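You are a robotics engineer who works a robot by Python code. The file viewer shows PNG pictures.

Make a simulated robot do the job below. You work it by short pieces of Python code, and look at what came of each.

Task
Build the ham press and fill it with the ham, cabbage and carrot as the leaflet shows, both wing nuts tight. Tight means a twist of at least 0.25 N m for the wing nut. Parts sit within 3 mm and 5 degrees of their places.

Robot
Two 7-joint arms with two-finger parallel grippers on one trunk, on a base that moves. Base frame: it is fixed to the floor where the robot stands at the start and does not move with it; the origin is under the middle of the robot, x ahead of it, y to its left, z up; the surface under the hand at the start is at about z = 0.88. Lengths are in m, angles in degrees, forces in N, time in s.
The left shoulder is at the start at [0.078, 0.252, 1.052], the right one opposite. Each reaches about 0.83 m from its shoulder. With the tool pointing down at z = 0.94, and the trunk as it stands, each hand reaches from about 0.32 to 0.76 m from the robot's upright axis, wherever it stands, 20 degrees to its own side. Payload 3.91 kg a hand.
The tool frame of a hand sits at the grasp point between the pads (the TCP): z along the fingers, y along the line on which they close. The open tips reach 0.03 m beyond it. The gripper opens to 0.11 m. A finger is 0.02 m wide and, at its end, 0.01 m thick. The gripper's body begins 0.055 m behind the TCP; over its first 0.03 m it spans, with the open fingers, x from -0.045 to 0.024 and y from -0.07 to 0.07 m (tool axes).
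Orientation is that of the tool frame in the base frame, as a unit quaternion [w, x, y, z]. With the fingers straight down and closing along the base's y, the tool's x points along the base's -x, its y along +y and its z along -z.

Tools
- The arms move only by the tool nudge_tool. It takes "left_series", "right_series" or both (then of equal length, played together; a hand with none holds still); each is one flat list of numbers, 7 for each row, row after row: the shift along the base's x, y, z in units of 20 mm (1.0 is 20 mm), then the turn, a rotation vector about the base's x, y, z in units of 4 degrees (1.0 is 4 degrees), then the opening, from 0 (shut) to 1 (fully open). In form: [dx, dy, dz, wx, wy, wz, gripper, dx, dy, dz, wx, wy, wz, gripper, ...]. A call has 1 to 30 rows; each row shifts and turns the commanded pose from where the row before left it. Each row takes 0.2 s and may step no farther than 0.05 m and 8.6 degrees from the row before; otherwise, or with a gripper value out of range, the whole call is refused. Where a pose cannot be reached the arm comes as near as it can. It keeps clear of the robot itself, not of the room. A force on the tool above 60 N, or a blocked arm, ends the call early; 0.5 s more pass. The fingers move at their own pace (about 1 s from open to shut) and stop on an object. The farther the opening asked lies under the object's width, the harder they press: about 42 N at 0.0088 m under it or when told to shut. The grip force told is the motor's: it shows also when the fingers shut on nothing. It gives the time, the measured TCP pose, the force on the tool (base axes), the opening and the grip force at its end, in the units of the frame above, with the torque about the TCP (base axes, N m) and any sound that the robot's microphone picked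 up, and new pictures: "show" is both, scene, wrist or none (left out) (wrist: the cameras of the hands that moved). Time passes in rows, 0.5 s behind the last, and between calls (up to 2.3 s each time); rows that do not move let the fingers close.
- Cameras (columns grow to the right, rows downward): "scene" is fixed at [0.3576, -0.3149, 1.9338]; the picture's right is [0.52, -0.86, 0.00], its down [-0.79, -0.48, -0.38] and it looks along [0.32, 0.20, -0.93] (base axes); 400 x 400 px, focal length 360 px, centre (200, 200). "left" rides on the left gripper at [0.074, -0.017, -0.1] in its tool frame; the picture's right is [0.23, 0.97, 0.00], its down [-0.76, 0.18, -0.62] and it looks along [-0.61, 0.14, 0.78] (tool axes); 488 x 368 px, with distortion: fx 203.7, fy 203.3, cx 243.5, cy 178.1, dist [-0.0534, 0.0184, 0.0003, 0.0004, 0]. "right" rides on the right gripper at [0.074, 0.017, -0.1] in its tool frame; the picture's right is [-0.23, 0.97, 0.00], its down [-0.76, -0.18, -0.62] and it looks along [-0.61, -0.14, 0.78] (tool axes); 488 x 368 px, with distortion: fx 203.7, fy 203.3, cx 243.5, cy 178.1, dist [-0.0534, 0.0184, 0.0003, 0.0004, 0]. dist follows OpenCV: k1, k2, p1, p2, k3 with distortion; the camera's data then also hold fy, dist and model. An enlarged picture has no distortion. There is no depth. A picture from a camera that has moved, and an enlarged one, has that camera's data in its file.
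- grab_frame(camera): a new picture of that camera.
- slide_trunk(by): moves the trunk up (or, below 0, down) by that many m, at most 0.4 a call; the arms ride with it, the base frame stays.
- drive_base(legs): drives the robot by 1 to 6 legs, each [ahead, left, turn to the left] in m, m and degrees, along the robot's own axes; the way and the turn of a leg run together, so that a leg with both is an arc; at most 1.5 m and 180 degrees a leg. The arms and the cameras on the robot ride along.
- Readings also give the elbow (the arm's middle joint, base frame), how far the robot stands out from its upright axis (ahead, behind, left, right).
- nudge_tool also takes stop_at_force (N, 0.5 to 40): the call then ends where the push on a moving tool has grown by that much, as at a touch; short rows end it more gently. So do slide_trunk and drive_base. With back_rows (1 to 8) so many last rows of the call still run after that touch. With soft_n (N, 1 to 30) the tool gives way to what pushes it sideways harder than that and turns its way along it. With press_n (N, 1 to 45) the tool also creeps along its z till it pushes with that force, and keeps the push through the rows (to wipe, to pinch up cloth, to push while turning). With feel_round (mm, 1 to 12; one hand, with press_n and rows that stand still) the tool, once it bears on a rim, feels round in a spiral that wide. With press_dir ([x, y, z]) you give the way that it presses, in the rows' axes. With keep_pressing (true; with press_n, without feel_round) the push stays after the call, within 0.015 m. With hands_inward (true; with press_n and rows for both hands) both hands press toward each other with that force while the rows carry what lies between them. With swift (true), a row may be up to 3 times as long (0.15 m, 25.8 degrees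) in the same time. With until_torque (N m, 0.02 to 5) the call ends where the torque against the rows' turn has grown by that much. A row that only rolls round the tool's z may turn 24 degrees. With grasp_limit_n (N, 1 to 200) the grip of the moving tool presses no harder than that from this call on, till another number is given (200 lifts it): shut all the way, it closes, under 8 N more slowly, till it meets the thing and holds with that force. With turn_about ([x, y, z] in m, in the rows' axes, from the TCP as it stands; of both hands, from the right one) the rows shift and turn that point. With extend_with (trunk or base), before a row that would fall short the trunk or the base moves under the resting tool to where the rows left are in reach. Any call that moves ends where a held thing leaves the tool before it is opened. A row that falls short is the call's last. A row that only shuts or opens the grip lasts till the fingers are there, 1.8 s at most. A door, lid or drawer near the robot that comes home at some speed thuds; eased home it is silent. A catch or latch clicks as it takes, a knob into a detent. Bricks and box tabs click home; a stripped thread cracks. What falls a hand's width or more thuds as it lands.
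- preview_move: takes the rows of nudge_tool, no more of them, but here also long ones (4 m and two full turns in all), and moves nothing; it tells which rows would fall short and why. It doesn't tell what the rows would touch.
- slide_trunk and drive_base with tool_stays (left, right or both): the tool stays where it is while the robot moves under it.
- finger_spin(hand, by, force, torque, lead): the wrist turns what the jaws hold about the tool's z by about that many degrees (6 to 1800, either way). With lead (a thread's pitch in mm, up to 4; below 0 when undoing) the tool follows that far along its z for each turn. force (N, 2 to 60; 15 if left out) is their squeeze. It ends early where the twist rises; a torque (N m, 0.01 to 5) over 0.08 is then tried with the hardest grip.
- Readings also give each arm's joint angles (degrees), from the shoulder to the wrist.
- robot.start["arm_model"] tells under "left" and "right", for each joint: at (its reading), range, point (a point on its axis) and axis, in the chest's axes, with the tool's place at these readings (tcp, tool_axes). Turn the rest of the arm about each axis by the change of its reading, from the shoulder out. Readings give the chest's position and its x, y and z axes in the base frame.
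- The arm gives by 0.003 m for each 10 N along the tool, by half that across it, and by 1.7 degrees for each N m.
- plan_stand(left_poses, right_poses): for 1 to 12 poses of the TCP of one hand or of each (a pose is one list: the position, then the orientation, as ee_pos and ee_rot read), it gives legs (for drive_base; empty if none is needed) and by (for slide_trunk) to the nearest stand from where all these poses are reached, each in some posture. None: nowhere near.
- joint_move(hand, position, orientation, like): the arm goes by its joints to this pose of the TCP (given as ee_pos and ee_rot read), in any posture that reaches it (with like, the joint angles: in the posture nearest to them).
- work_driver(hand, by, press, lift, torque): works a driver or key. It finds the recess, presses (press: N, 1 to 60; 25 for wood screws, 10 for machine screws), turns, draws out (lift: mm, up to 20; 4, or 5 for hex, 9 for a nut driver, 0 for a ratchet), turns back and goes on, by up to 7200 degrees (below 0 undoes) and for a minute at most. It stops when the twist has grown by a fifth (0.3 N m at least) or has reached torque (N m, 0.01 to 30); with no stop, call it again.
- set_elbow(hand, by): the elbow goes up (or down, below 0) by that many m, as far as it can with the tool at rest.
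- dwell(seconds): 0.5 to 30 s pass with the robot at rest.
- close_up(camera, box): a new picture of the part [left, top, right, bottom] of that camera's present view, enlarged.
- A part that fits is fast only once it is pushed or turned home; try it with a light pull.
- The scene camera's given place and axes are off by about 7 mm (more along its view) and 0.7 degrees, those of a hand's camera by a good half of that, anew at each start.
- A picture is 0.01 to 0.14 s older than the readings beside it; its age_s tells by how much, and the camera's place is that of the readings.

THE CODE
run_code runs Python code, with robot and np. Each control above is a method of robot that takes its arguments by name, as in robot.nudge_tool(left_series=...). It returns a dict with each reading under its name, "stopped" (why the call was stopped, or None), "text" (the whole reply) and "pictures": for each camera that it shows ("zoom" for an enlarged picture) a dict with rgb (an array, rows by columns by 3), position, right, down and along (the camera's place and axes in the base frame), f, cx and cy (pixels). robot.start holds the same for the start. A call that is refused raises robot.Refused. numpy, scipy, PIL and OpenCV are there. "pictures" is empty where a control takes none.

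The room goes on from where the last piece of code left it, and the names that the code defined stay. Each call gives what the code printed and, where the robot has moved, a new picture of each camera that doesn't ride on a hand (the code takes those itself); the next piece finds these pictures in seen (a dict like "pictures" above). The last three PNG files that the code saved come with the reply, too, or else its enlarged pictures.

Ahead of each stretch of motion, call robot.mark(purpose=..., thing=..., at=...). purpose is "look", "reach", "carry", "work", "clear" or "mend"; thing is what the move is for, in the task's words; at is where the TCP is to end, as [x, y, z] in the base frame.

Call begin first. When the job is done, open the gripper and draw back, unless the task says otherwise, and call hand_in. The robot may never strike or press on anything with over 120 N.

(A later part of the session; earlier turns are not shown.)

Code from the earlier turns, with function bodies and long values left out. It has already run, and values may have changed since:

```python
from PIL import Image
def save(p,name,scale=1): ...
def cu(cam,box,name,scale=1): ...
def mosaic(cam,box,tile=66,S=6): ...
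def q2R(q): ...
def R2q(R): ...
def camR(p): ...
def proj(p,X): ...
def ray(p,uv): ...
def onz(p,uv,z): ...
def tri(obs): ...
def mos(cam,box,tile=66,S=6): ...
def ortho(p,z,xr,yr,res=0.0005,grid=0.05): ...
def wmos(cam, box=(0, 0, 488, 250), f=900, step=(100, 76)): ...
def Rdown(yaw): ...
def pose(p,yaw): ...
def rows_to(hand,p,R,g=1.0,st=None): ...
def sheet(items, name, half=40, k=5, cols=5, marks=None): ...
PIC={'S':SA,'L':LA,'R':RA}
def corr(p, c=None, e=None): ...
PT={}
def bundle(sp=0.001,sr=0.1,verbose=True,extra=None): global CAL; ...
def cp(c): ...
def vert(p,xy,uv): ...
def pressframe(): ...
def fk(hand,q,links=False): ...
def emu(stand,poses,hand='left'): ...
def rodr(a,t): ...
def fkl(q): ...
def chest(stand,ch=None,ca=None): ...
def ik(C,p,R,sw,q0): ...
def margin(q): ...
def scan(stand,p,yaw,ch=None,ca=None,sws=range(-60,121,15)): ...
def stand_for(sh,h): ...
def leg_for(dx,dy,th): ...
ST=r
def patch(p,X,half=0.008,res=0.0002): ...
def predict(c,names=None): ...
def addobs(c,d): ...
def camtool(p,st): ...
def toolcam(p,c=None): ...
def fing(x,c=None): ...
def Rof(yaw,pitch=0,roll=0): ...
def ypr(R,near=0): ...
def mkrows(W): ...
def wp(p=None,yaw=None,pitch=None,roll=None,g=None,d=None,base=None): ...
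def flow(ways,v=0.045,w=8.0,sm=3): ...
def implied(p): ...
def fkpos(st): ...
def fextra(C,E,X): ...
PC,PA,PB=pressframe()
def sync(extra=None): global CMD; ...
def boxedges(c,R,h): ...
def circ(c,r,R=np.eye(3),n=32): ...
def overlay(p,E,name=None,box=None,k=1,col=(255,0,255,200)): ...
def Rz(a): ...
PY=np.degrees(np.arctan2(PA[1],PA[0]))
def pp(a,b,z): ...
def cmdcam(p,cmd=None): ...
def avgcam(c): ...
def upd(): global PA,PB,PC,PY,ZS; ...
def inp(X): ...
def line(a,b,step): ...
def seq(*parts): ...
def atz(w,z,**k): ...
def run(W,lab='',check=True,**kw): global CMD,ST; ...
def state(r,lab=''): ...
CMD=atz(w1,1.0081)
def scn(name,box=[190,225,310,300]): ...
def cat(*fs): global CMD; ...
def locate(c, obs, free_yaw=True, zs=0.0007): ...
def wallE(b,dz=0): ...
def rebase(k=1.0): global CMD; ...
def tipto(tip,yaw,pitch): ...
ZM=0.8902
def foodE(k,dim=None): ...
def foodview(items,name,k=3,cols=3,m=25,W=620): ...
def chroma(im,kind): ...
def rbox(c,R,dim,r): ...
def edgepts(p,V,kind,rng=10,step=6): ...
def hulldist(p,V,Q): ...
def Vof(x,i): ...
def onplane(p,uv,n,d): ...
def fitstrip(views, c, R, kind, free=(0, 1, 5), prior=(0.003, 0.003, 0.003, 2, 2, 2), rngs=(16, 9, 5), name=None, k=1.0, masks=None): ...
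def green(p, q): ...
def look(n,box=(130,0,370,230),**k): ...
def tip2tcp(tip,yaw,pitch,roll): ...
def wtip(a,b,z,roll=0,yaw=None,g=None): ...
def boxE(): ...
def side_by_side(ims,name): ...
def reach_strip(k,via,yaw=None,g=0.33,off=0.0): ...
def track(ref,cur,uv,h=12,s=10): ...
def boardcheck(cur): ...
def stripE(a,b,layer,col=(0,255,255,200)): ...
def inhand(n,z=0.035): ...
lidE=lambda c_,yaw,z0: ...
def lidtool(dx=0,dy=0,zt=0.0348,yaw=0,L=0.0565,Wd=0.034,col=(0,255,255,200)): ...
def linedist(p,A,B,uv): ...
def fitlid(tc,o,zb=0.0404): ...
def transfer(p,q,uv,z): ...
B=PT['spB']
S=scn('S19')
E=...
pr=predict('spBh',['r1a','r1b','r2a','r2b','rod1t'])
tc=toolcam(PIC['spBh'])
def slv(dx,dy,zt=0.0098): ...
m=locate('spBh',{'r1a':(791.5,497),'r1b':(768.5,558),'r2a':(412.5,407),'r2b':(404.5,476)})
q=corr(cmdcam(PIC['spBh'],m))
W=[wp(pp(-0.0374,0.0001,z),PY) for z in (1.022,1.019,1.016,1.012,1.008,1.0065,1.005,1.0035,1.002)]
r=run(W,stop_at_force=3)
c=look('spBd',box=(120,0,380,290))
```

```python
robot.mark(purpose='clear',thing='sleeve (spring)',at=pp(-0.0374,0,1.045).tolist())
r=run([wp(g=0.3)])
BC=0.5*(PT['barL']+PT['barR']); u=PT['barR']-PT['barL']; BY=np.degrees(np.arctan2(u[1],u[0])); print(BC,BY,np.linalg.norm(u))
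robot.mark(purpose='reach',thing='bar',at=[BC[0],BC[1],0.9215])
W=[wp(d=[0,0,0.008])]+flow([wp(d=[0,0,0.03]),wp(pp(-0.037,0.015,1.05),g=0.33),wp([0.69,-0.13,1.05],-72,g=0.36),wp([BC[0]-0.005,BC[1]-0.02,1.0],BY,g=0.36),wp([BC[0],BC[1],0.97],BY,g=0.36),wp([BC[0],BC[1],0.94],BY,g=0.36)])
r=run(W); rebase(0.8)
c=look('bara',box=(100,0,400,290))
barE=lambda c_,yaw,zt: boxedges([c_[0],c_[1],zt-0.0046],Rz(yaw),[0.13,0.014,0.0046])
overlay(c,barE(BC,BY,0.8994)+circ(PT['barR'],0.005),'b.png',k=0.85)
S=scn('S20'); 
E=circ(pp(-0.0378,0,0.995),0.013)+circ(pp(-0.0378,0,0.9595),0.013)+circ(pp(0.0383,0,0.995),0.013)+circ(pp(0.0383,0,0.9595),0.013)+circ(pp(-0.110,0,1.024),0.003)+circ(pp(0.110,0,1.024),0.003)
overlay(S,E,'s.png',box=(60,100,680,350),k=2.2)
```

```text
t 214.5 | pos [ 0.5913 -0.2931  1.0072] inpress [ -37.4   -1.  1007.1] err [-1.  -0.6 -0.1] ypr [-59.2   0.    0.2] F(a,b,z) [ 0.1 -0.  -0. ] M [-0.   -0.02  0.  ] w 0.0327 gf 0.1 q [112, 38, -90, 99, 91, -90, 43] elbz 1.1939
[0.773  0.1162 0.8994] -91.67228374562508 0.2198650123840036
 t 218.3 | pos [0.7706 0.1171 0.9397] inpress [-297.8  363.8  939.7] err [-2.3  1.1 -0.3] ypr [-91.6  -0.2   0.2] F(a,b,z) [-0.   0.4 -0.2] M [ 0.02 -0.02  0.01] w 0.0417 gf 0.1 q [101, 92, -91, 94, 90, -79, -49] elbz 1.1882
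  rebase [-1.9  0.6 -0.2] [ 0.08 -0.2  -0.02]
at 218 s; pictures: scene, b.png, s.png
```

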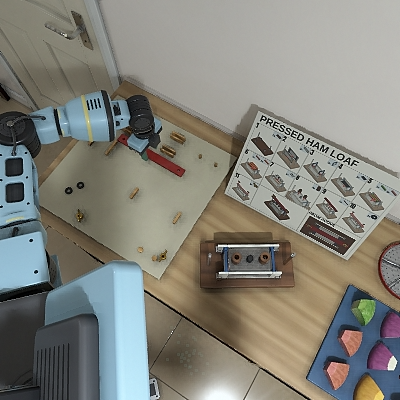

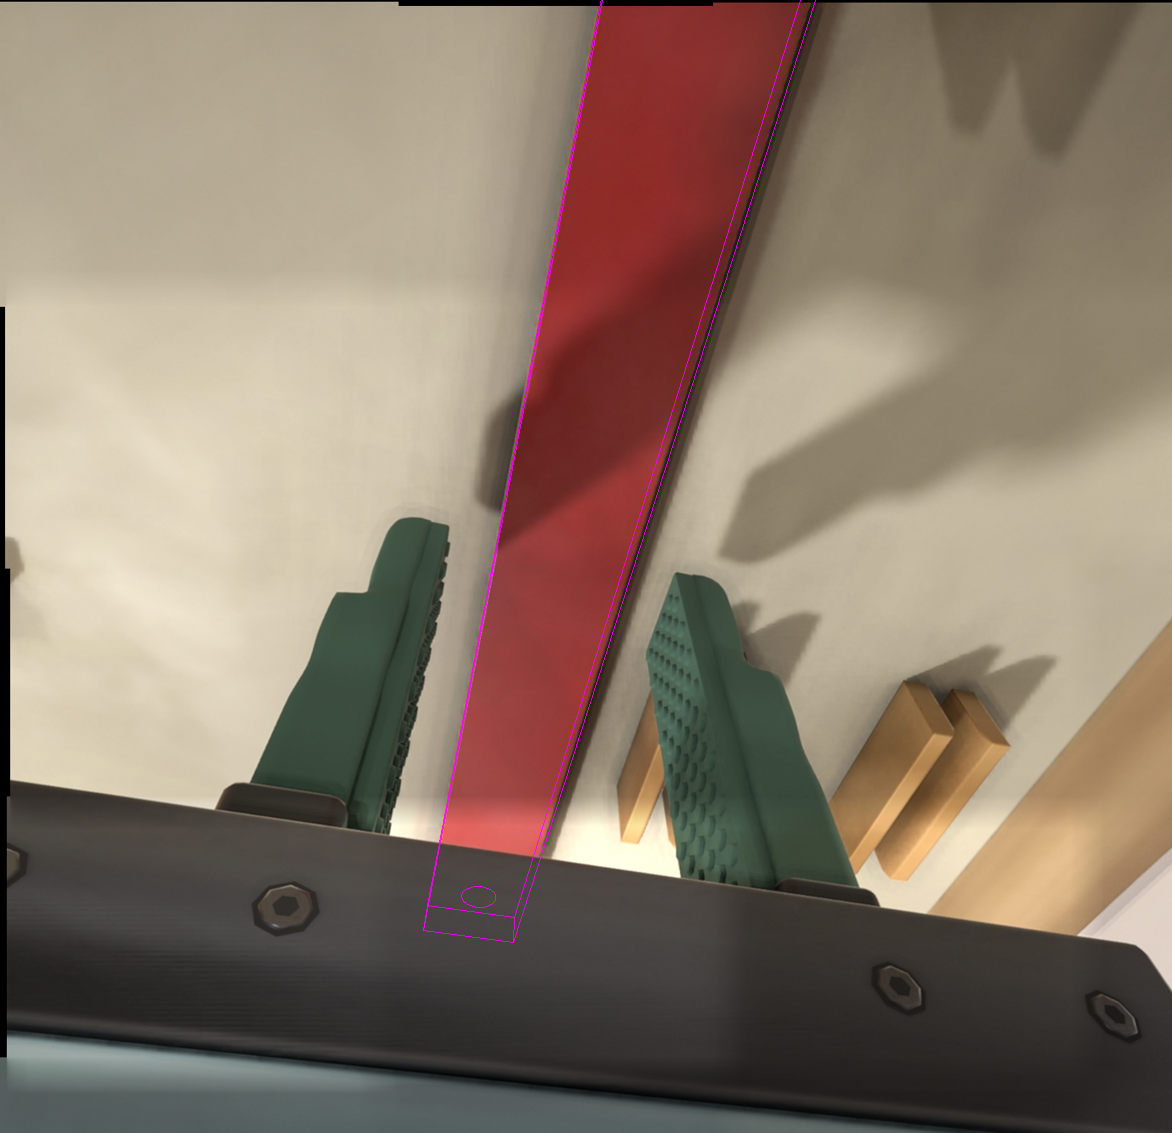

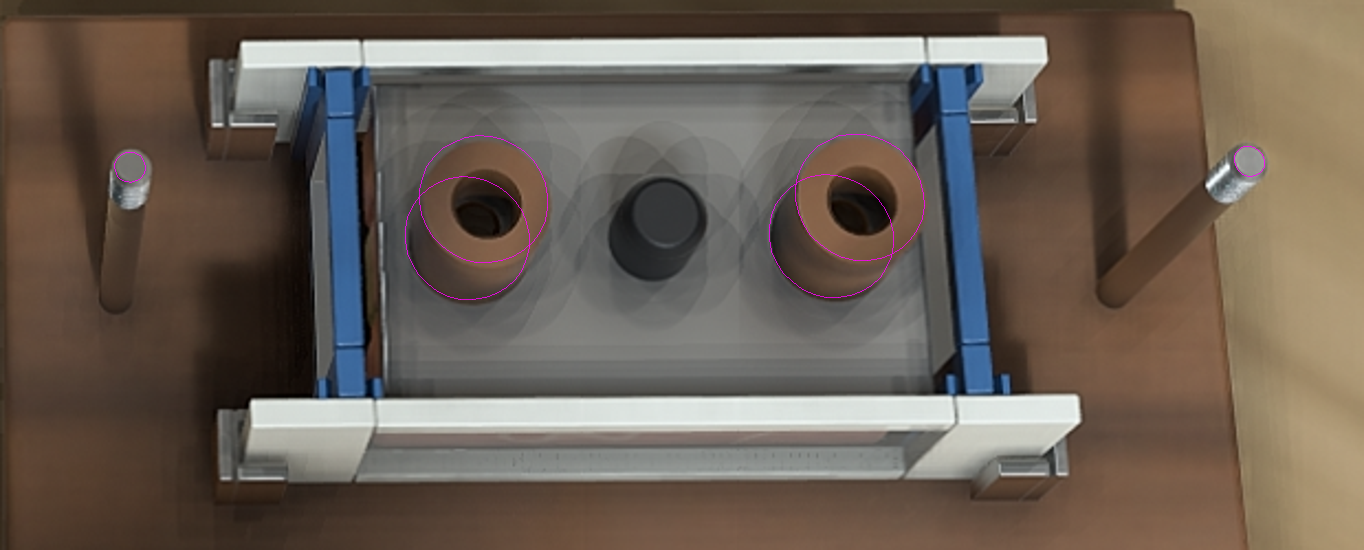

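```python
s=cp('S16')
print(onz(s,(362/1.5,183/1.5),ZM),onz(s,(479/1.5,253/1.5),ZM), onz(c,(905/0.85,682/0.85),ZM))
S=scn('S21',box=[100,110,200,190]); save(S,'s.png',2)
```

```text
[0.8057 0.1009 0.8902] [0.803  0.048  0.8902] [0.8618 0.0974 0.8902]
at 218 s; pictures: s.png
```

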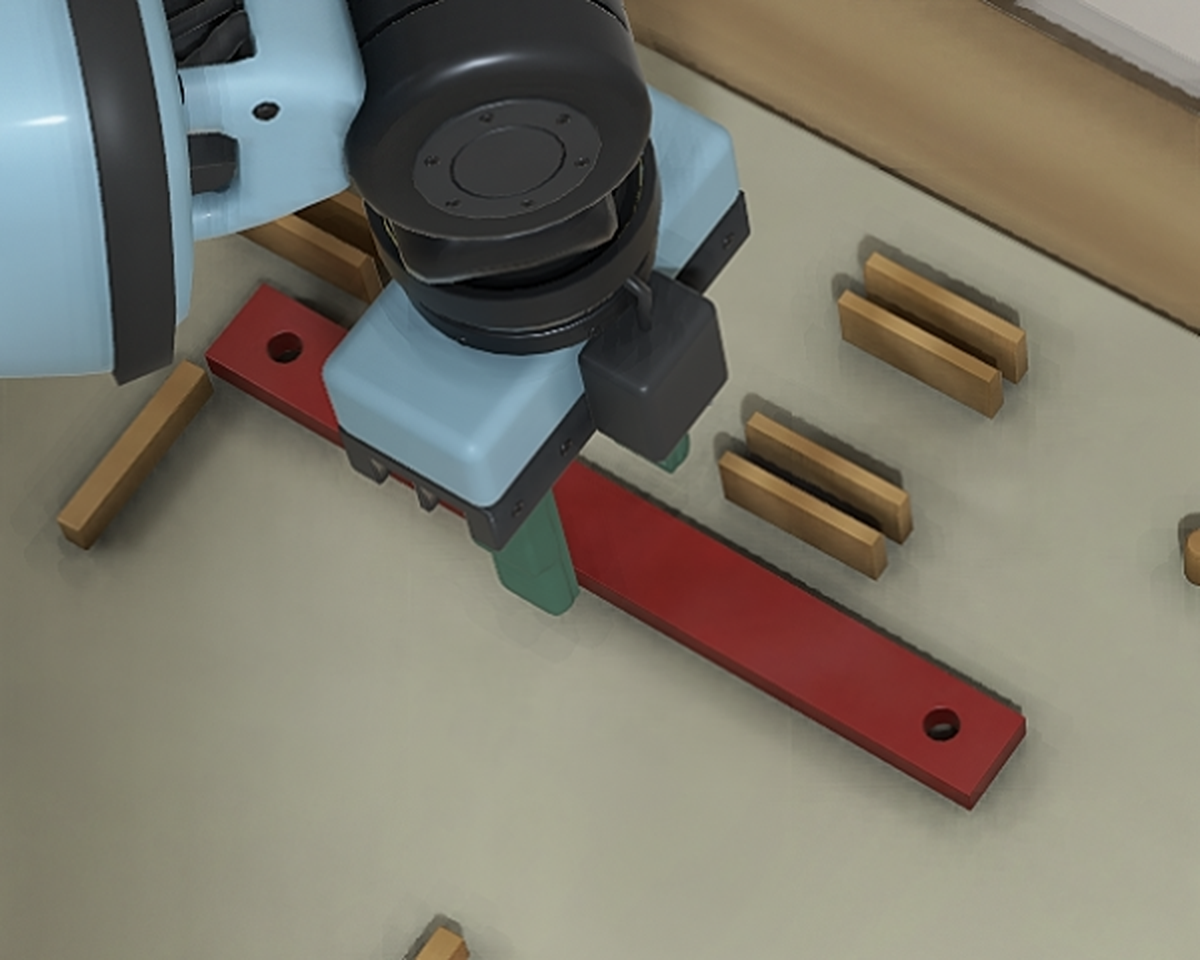

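```python
r=run([wp([BC[0],BC[1],z],BY-0.05,g=0.31) for z in (0.934,0.928,0.924,0.9218)],stop_at_force=4); print(r['stopped'])
r=run([wp(g=0)],grasp_limit_n=40)
c=look('barg',box=(100,0,400,290)); rebase(0)
tc=toolcam(PIC['barg']); zt=CMD[2]-0.8994
overlay(tc,boxedges([0,0,zt+0.0046],np.eye(3),[0.13,0.014,0.0046]),'b.png',k=0.85,col=(0,255,255,150))
```

```text
t 219.8 | pos [0.7735 0.1158 0.9208] inpress [-296.   365.8  920.7] err [ 0.4  0.5 -1.1] ypr [-91.6  -0.2  -0. ] F(a,b,z) [-0.7  0.2 -0.2] M [-0.02  0.03 -0.02] w 0.035 gf 0.1 q [99, 91, -92, 92, 90, -76, -49] elbz 1.1862
None
 t 220.4 | pos [0.7735 0.1157 0.921 ] inpress [-296.   365.8  920.8] err [ 0.4  0.5 -1. ] ypr [-91.6  -0.2  -0. ] F(a,b,z) [-0.1  0.4  0.4] M [-0.   -0.02 -0.01] w 0.0271 gf 42.3 q [99, 91, -92, 92, 90, -76, -49] elbz 1.1831
  rebase [ 0.9  0.6 -1. ] [ 0.07 -0.08 -0.06]
at 220 s; pictures: scene, b.png
```

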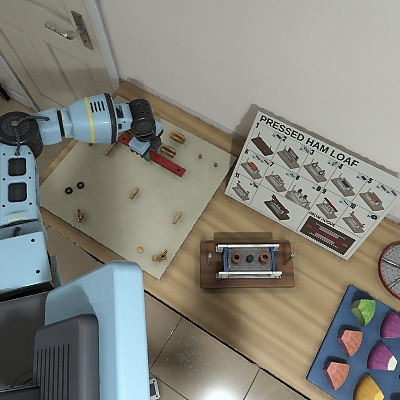

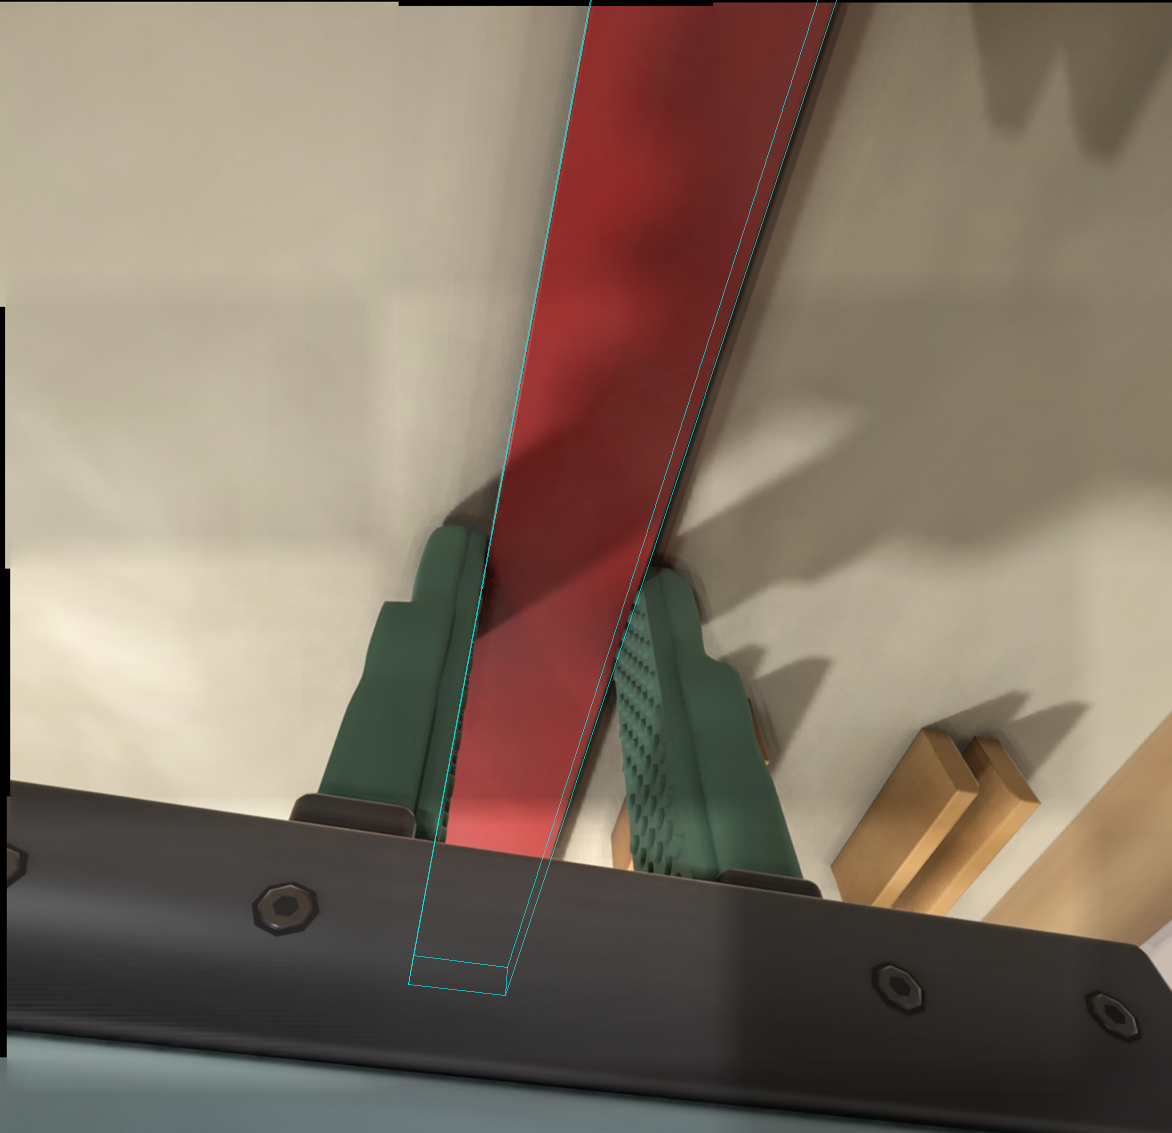

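```python
robot.mark(purpose='carry',thing='bar',at=pp(0,0,1.026).tolist())
W=[wp(d=[0,0,0.006])]+flow([wp(d=[0,0,0.06]),wp([0.755,0.07,1.04],-89),wp([0.685,-0.14,1.085],-73),wp(pp(0,0.012,1.088),PY),wp(pp(0,0,1.078),PY),wp(pp(0,0,1.061),PY)],v=0.038,sm=4)
r=run(W); rebase(0.7)
c=look('barh',box=(100,0,400,290))
tc=toolcam(PIC['barh'])
overlay(tc,boxedges([0,0,0.0215+0.0046],np.eye(3),[0.13,0.014,0.0046]),'b.png',k=0.8,col=(0,255,255,150))
S=scn('S22',box=[195,225,315,290]); zb=CMD[2]-0.0215
overlay(S,circ(pp(-0.110,0,zb),0.005)+circ(pp(0.110,0,zb),0.005)+barE(PC,PY,zb),'s.png',k=2)
```

```text
t 222.6 | pos [0.7462 0.0395 1.0445] inpress [-244.1  302.6 1043.7] err [0. 0. 0.] ypr [-86.6  -0.1  -0.4] F(a,b,z) [0.2 0.6 0. ] M [-0.01 -0.01  0.  ] w 0.0 gf 32.3 q [107, 86, -79, 102, 91, -97, -30] elbz 1.1967
   STOP stopped in row 9 (left hand): the held thing left the tool; the commanded pose is now the measured one
    {'heard': 'thud'}
  rebase [0.3 0.1 0.8] [ 0.   -0.02  0.  ]
Traceback (most recent call last):
  File "code115", line 7, in <module>
    S=scn('S22',box=[195,225,315,290]); zb=CMD[2]-0.0215
  File "code32", line 31, in scn
    p=mos('scene',box); p['cam']='scene'; PIC[name]=p; return cp(name)
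  File "code5", line 34, in mos
    im=mosaic(cam,box,tile,S)
  File "code2", line 11, in mosaic
    out[(y-t)*S:(y-t+tile)*S,(x-l)*S:(x-l+tile)*S]+=im; wt[(y-t)*S:(y-t+tile)*S,(x-l)*S:(x-l+tile)*S]+=1
    ^^^^^^^^^^^^^^^^^^^^^^^^^^^^^^^^^^^^^^^^^^^^^^^^^^
ValueError: operands could not be broadcast together with shapes (6,396,3) (396,396,3) (6,396,3)
at 223 s; pictures: scene, b.png
```

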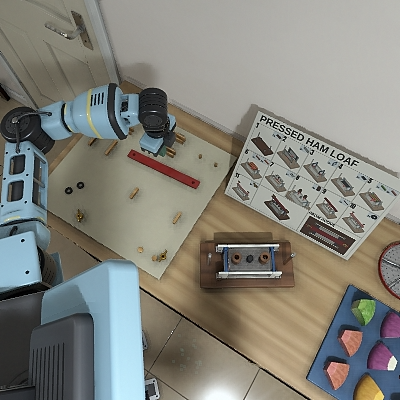

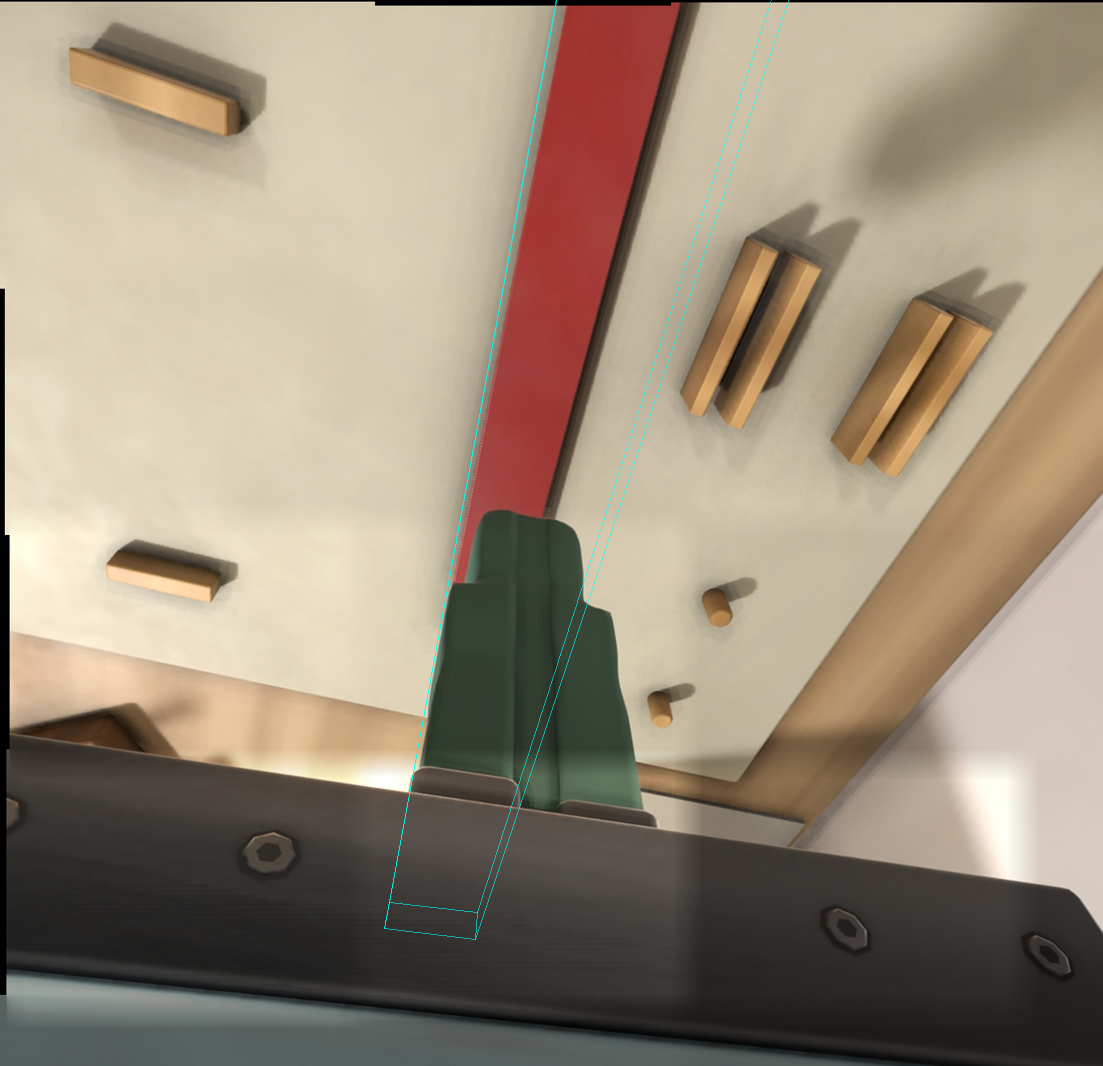

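```python
print(ST['text'][:400]); print(ST['text'][-500:])
S=scn('S23',box=[100,110,230,220]); save(S,'s.png',1.7)
c=look('barf',box=(0,0,488,300)); save(c,'b.png',0.55)
```

```text
clock: 222.6
left_ee_pos: [0.7462, 0.0395, 1.0445]
left_ee_rot: [0.003, 0.686, 0.728, 0.002]
left_wrist_force: [0.6, 0.1, 0.0]
left_moment: [-0.01, 0.0, 0.0]
left_gripper_width: 0.0
left_grasp_force: 32.3
left_joint angles: [107.0, 86.1, -79.4, 101.5, 90.9, -96.9, -29.8]
left_elbow: [0.5502, 0.2796, 1.1967]
right_ee_pos: [0.2639, -0.4879, 1.2101]
right_ee_rot: [0.001, 0.354, 0.935, -0.002]
right_w
2, 98.1, -110.1]
right_elbow: [-0.0142, -0.612, 1.3419]
left joints allow a turn about the tool's z of: [140.0, -200.0]
trunk travel left (down, up): [-0.448, 0.066]
robot x, y, heading: [0.0937, -0.095, -41.2]
stands out: [0.457, 0.28, 0.643, 0.524]
chest position: [0.1142, -0.1107, 1.1992]
chest axes: [[0.703, -0.6203, -0.348], [0.6613, 0.7501, -0.0011], [0.2617, -0.2294, 0.9375]]
heard: thud
stopped in row 9 (left hand): the held thing left the tool; the commanded pose is now the measured one
at 223 s; pictures: s.png, b.png
```

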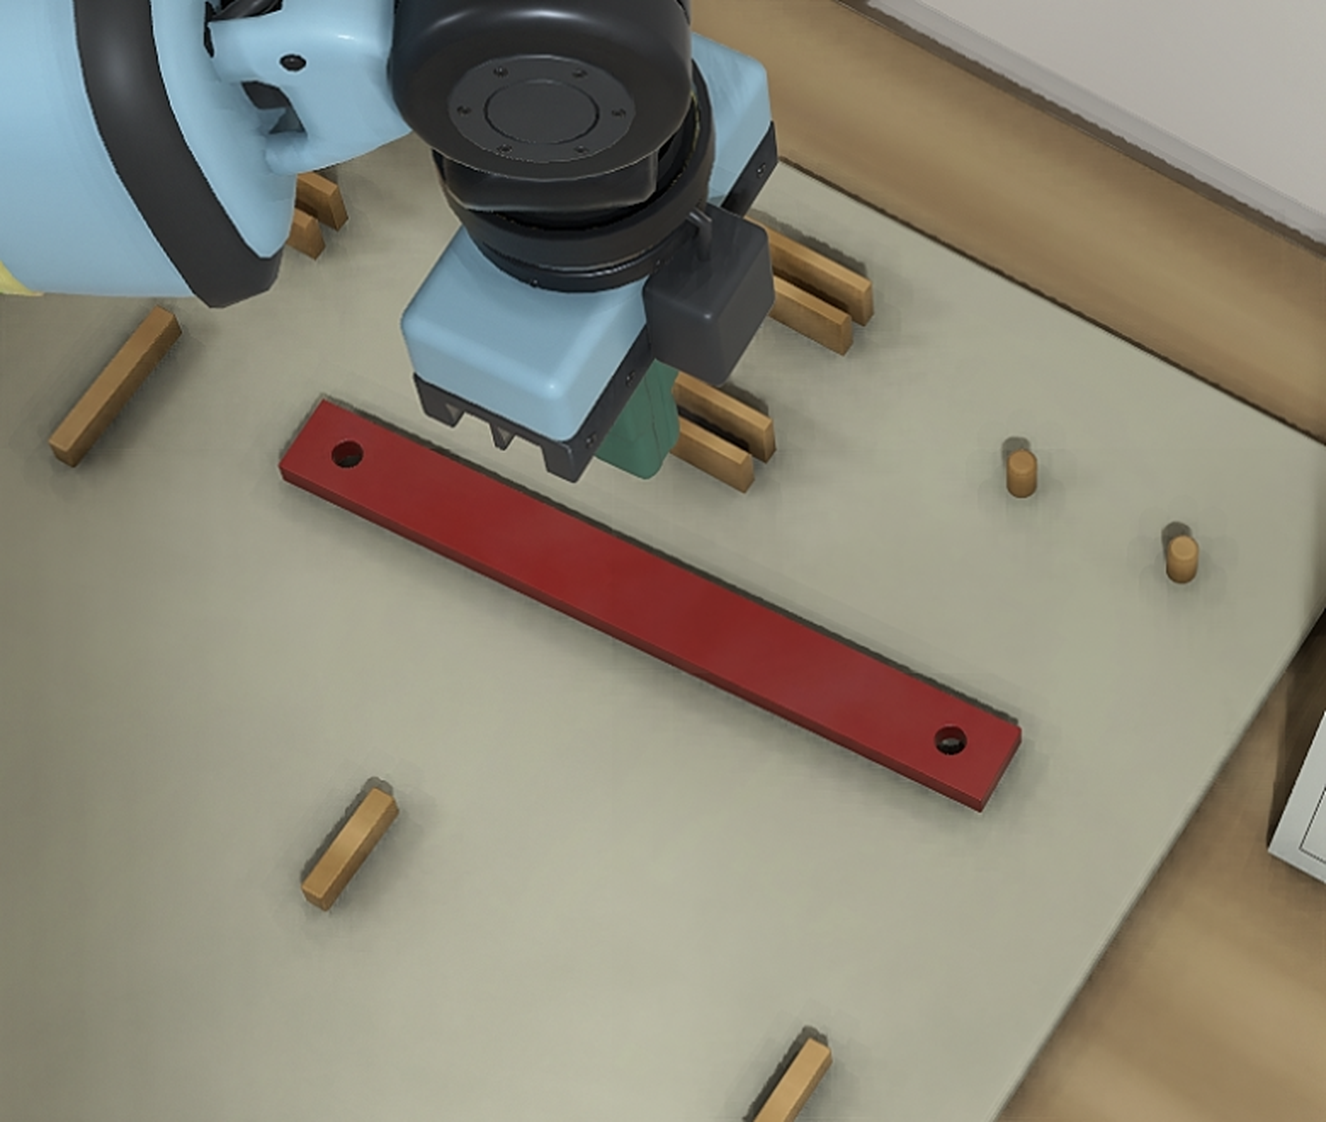

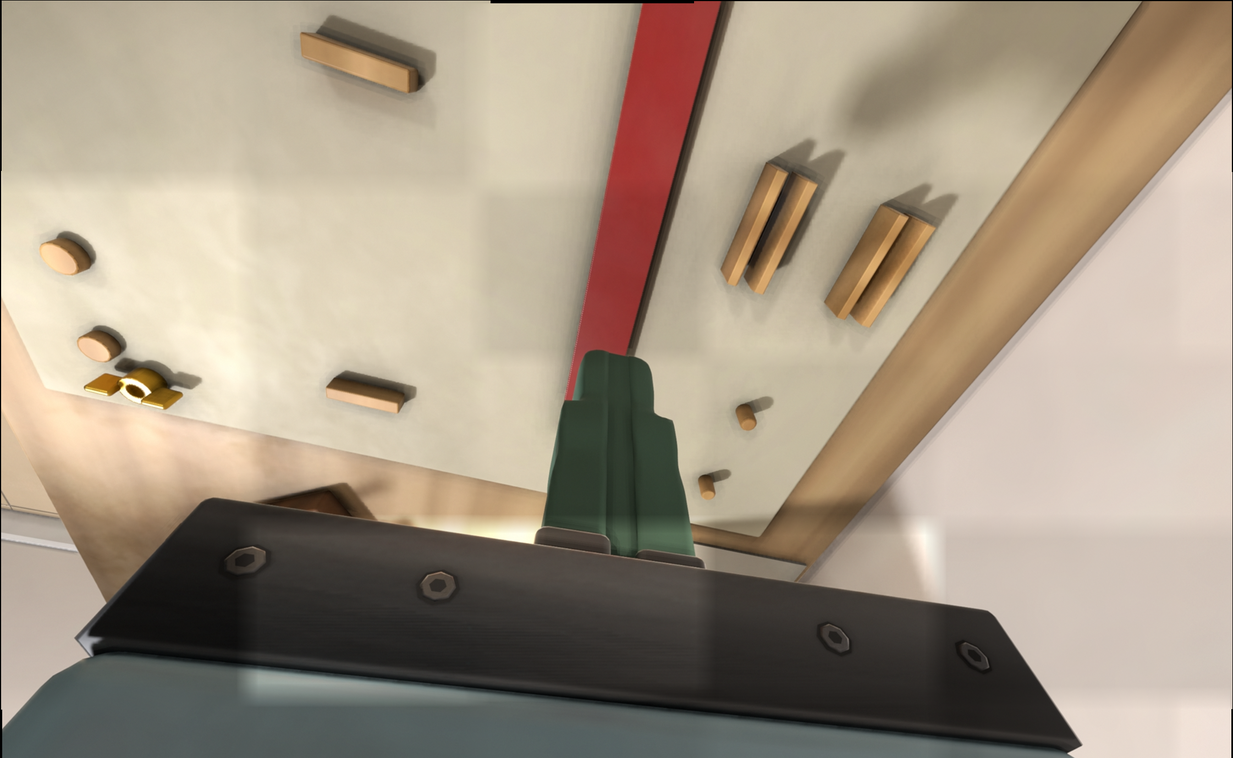

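```python
sheet([(S,(347/1.7,454/1.7),'L'),(S,(950/1.7,741/1.7),'R')],'a.png',half=20,k=10)
s21=cp('S21'); pr=predict('S21',['barL','barR']); print(pr)
sheet([(s21,uv,n) for n,uv in pr.items()],'b.png',half=20,k=10)
```

```text
{'barL': array([142.6879, 173.8063]), 'barR': array([470.9739, 362.1599])}
at 223 s; pictures: a.png, b.png
```

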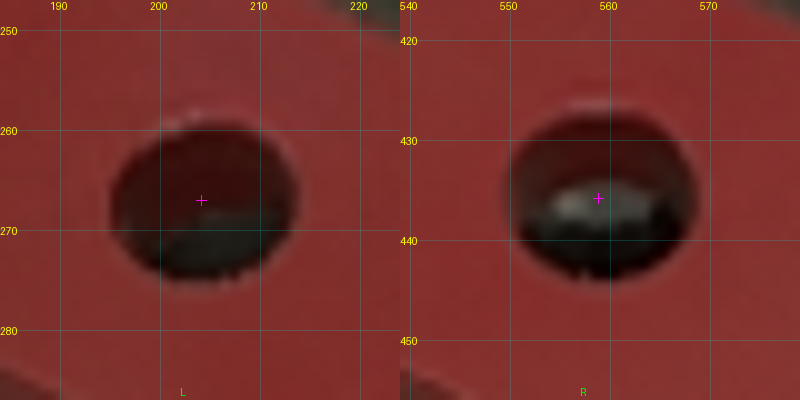

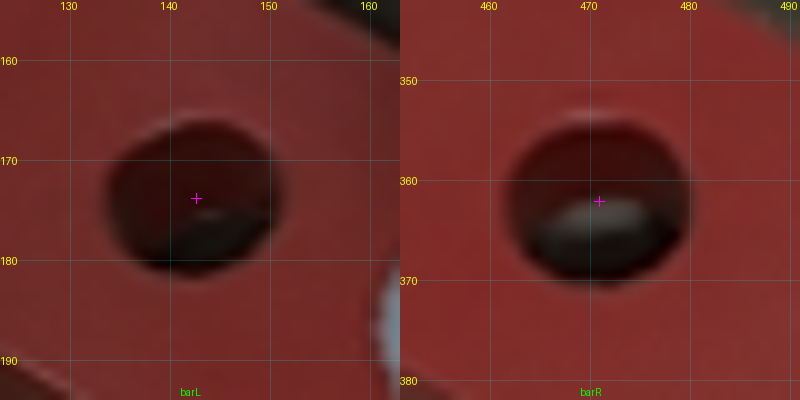

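```python
PT['barL']=onz(S,(204.4,267),0.8994).reshape(3); PT['barR']=onz(S,(559,435.7),0.8994).reshape(3)
BC=0.5*(PT['barL']+PT['barR']); u=PT['barR']-PT['barL']; BY=np.degrees(np.arctan2(u[1],u[0])); print(BC,BY,np.linalg.norm(u))
robot.mark(purpose='mend',thing='bar',at=[BC[0],BC[1],0.9205])
CMD[6]=0
W=flow([wp([BC[0],BC[1],0.99],BY,0,0,g=0.36),wp([BC[0],BC[1],0.96],BY,0,0,g=0.36),wp([BC[0],BC[1],0.936],BY,0,0,g=0.36)],v=0.03)
W=[w.copy() for w in W]
for w in W: w[6]=0.36
r=run(W); rebase(0.8)
c=look('bara2',box=(100,0,400,290))
overlay(c,barE(BC,BY,0.8994)+circ(PT['barR'],0.005),'b.png',k=0.8)
```

```text
[0.7507 0.053  0.8994] -86.94758223034644 0.2200220408167469
 t 224.2 | pos [0.7509 0.052  0.9367] inpress [-251.9  313.1  937.7] err [ 0.1 -1.2  1.7] ypr [-87.2   0.2  -0.1] F(a,b,z) [0.4 0.2 0.1] M [0.03 0.02 0.02] w 0.0398 gf 0.1 q [99, 87, -87, 100, 88, -81, -32] elbz 1.1795
  rebase [ 0.2 -1.5  1.7] [-0.15  0.18 -0.15]
at 224 s; pictures: scene, b.png
```

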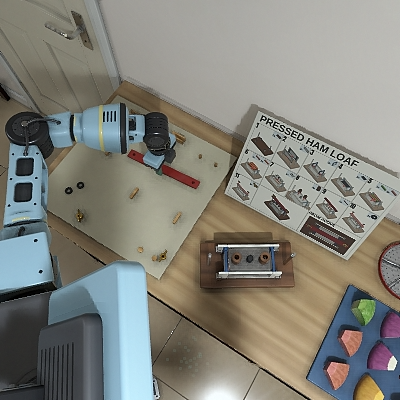

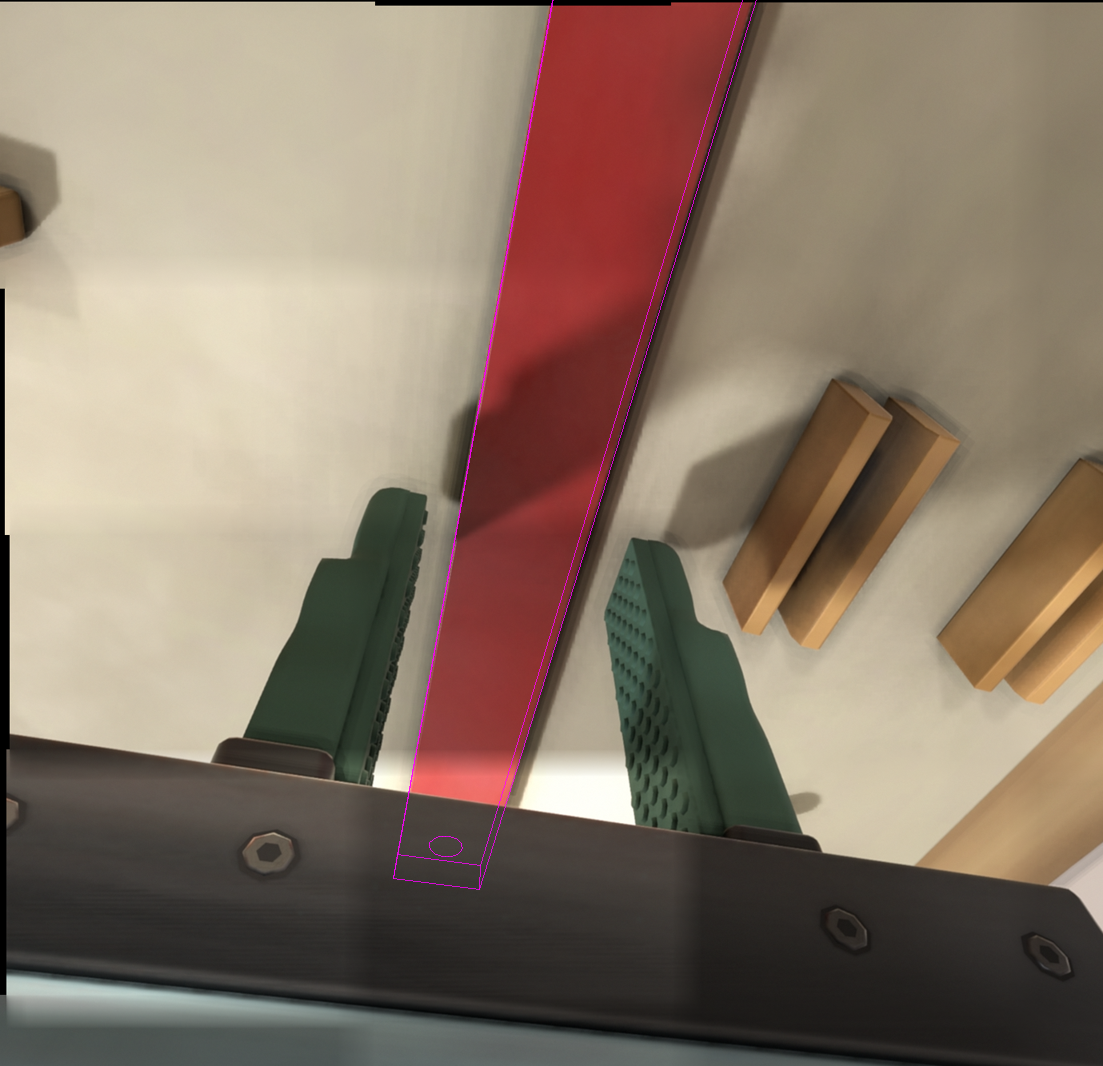

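```python
r=run([wp([BC[0],BC[1],z],BY,g=0.31) for z in (0.931,0.926,0.923,0.9215,0.9205,0.9198,0.9191,0.9184)],stop_at_force=2.5); print(r['stopped'])
r=run([wp(g=0)],grasp_limit_n=200)
c=look('barg2',box=(100,0,400,290)); S1=scn('S24',box=[110,130,220,200])
r=run([wp(d=[0,0,0.004]),wp(d=[0,0,0.010])]+[wp(d=[0,0,0.010])]*3)
c=look('barl2',box=(100,0,400,290)); S2=scn('S25',box=[110,130,220,200])
ims=[overlay(toolcam(PIC[n]),boxedges([0,0,0.0208+0.0046],np.eye(3),[0.13,0.014,0.0046]),None,box=(400,0,1050,1050),k=1,col=(0,255,255,120)) for n in ('barg2','barl2')]
side_by_side(ims,'b.png')
side_by_side([Image.fromarray(S1['rgb']),Image.fromarray(S2['rgb'])],'s.png')
```

```text
t 226.3 | pos [0.7498 0.0524 0.9208] inpress [-253.4  312.9  920.8] err [-0.9  0.   0. ] ypr [-87.2   0.2  -0.2] F(a,b,z) [-0.3  0.2  1.1] M [-0.04  0.   -0.02] w 0.0342 gf 0.2 q [97, 87, -88, 100, 87, -78, -32] elbz 1.17
   STOP stopped in row 8 (left hand): the force on the tool changed by as much as was asked; the commanded pose now lies on the row's line, as far along as the tool got
stopped in row 8 (left hand): the force on the tool changed by as much as was asked; the commanded pose now lies on the row's line, as far along as the tool got
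 t 226.9 | pos [0.7497 0.0523 0.9208] inpress [-253.4  312.8  920.8] err [-0.9 -0.   0. ] ypr [-87.2   0.2  -0.1] F(a,b,z) [-0.1 -0.2 -0.1] M [0.01 0.01 0.02] w 0.0274 gf 42.2 q [97, 87, -88, 100, 87, -78, -32] elbz 1.1751
 t 228.0 | pos [0.7499 0.0531 0.9294] inpress [-253.4  313.1  930.3] err [-0.6  0.1 -0.5] ypr [-87.2   0.2  -0.2] F(a,b,z) [-0.1  0.3 -1.8] M [ 0.02 -0.02  0.01] w 0.0273 gf 42.5 q [98, 87, -87, 100, 87, -80, -32] elbz 1.177
at 228 s; pictures: scene, b.png, s.png
```

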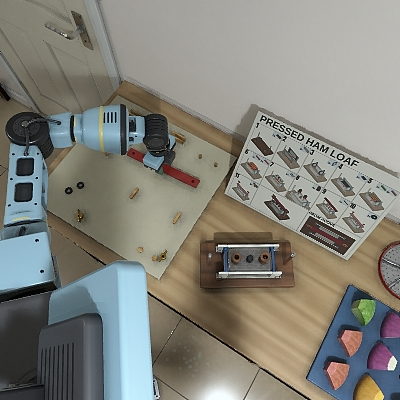

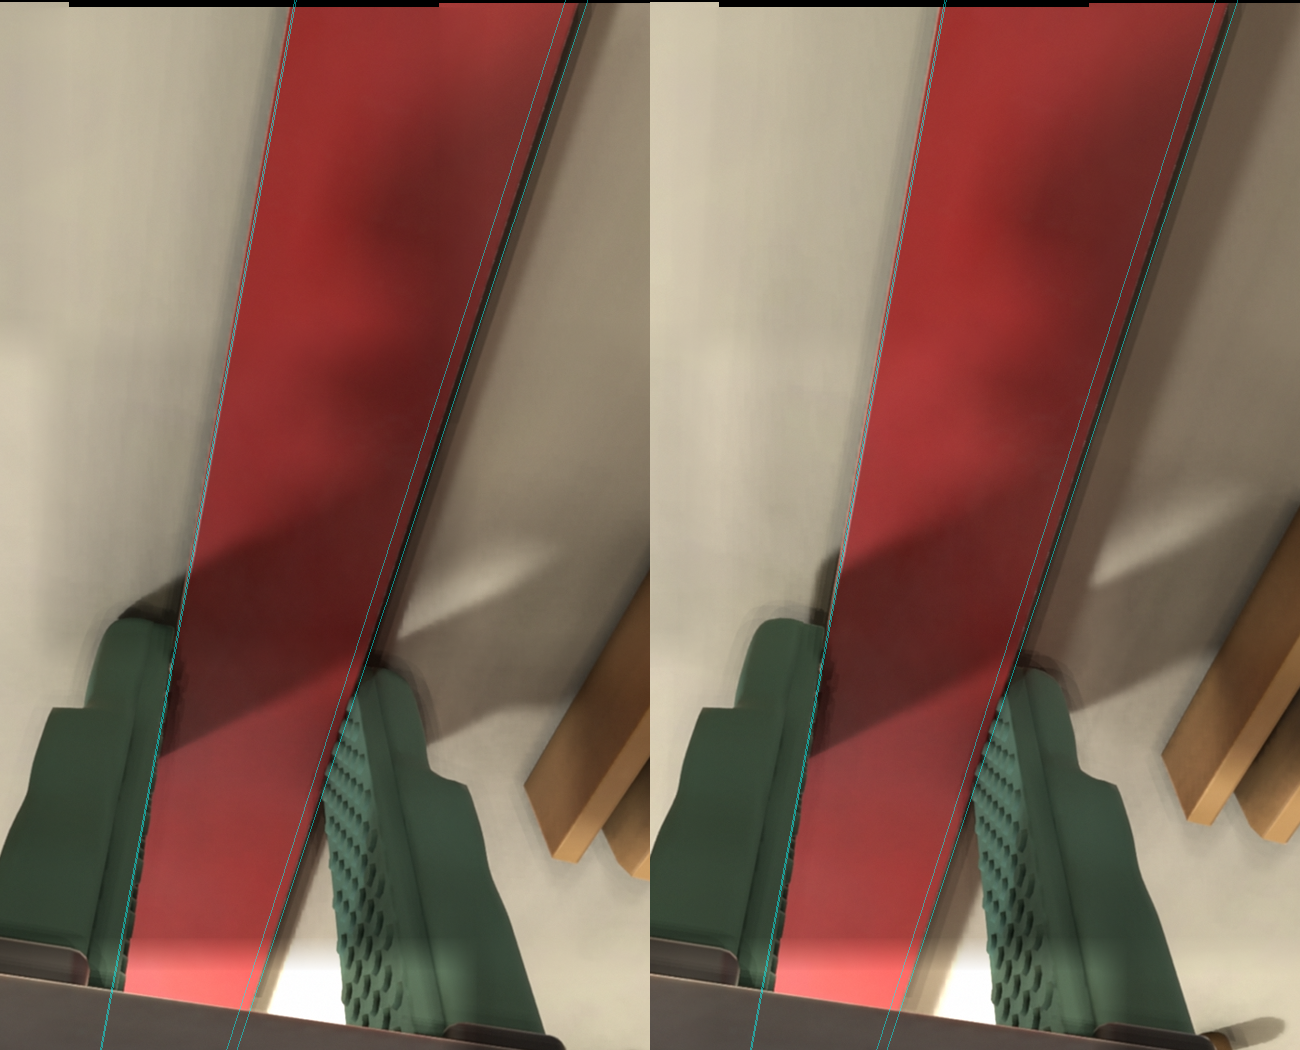

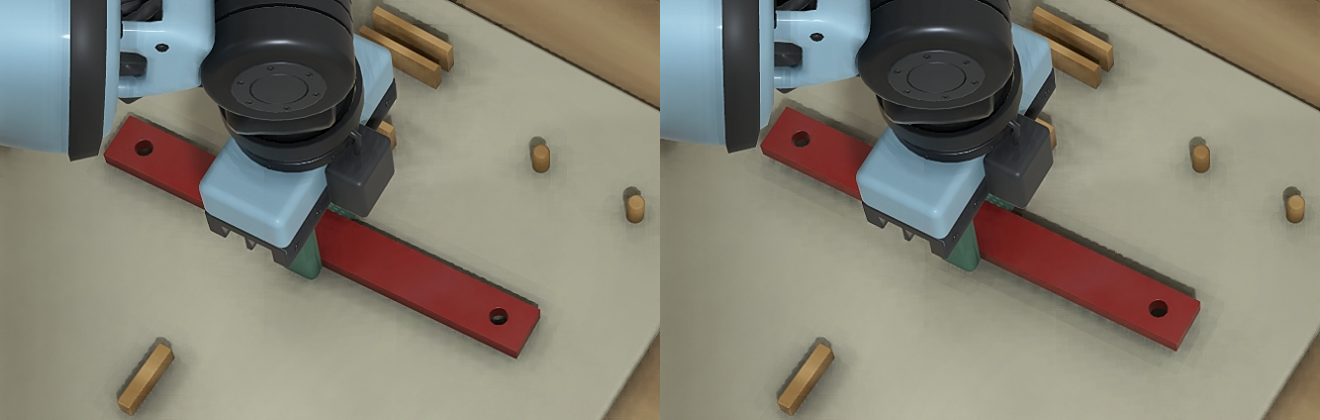

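```python
robot.mark(purpose='carry',thing='bar',at=pp(0,0,1.025).tolist())
W=flow([wp([0.748,0.04,0.965]),wp([0.71,-0.09,0.985],-78),wp(pp(-0.03,0.115,1.065),-64),wp(pp(0,0.05,1.078),PY),wp(pp(0,0.004,1.075),PY),wp(pp(0,0,1.0605),PY)],v=0.028,sm=4)
r=run(W)
if r['stopped'] is None:
    rebase(0.7)
    c=look('barh',box=(100,0,400,290))
    tc=toolcam(PIC['barh'])
    overlay(tc,boxedges([0,0,0.0208+0.0046],np.eye(3),[0.13,0.014,0.0046]),'b.png',k=0.8,col=(0,255,255,150))
    S=scn('S26',box=[195,220,315,295]); zb=CMD[2]-0.0208
    overlay(S,circ(pp(-0.110,0,zb),0.005)+circ(pp(0.110,0,zb),0.005),'s.png',k=2)
```

```text
t 232.7 | pos [ 0.611  -0.3258  1.0592] inpress [   0.4   -0.4 1059.7] err [-0.2 -0.6 -0.8] ypr [-59.3   0.1  -0.1] F(a,b,z) [ 0.6  0.2 -1.9] M [ 0.02  0.05 -0.04] w 0.0273 gf 41.8 q [111, 32, -79, 88, 90, -101, 38] elbz 1.1953
  rebase [-0.3 -0.7 -0.8] [-0.17  0.08 -0.2 ]
at 233 s; pictures: scene, b.png, s.png
```

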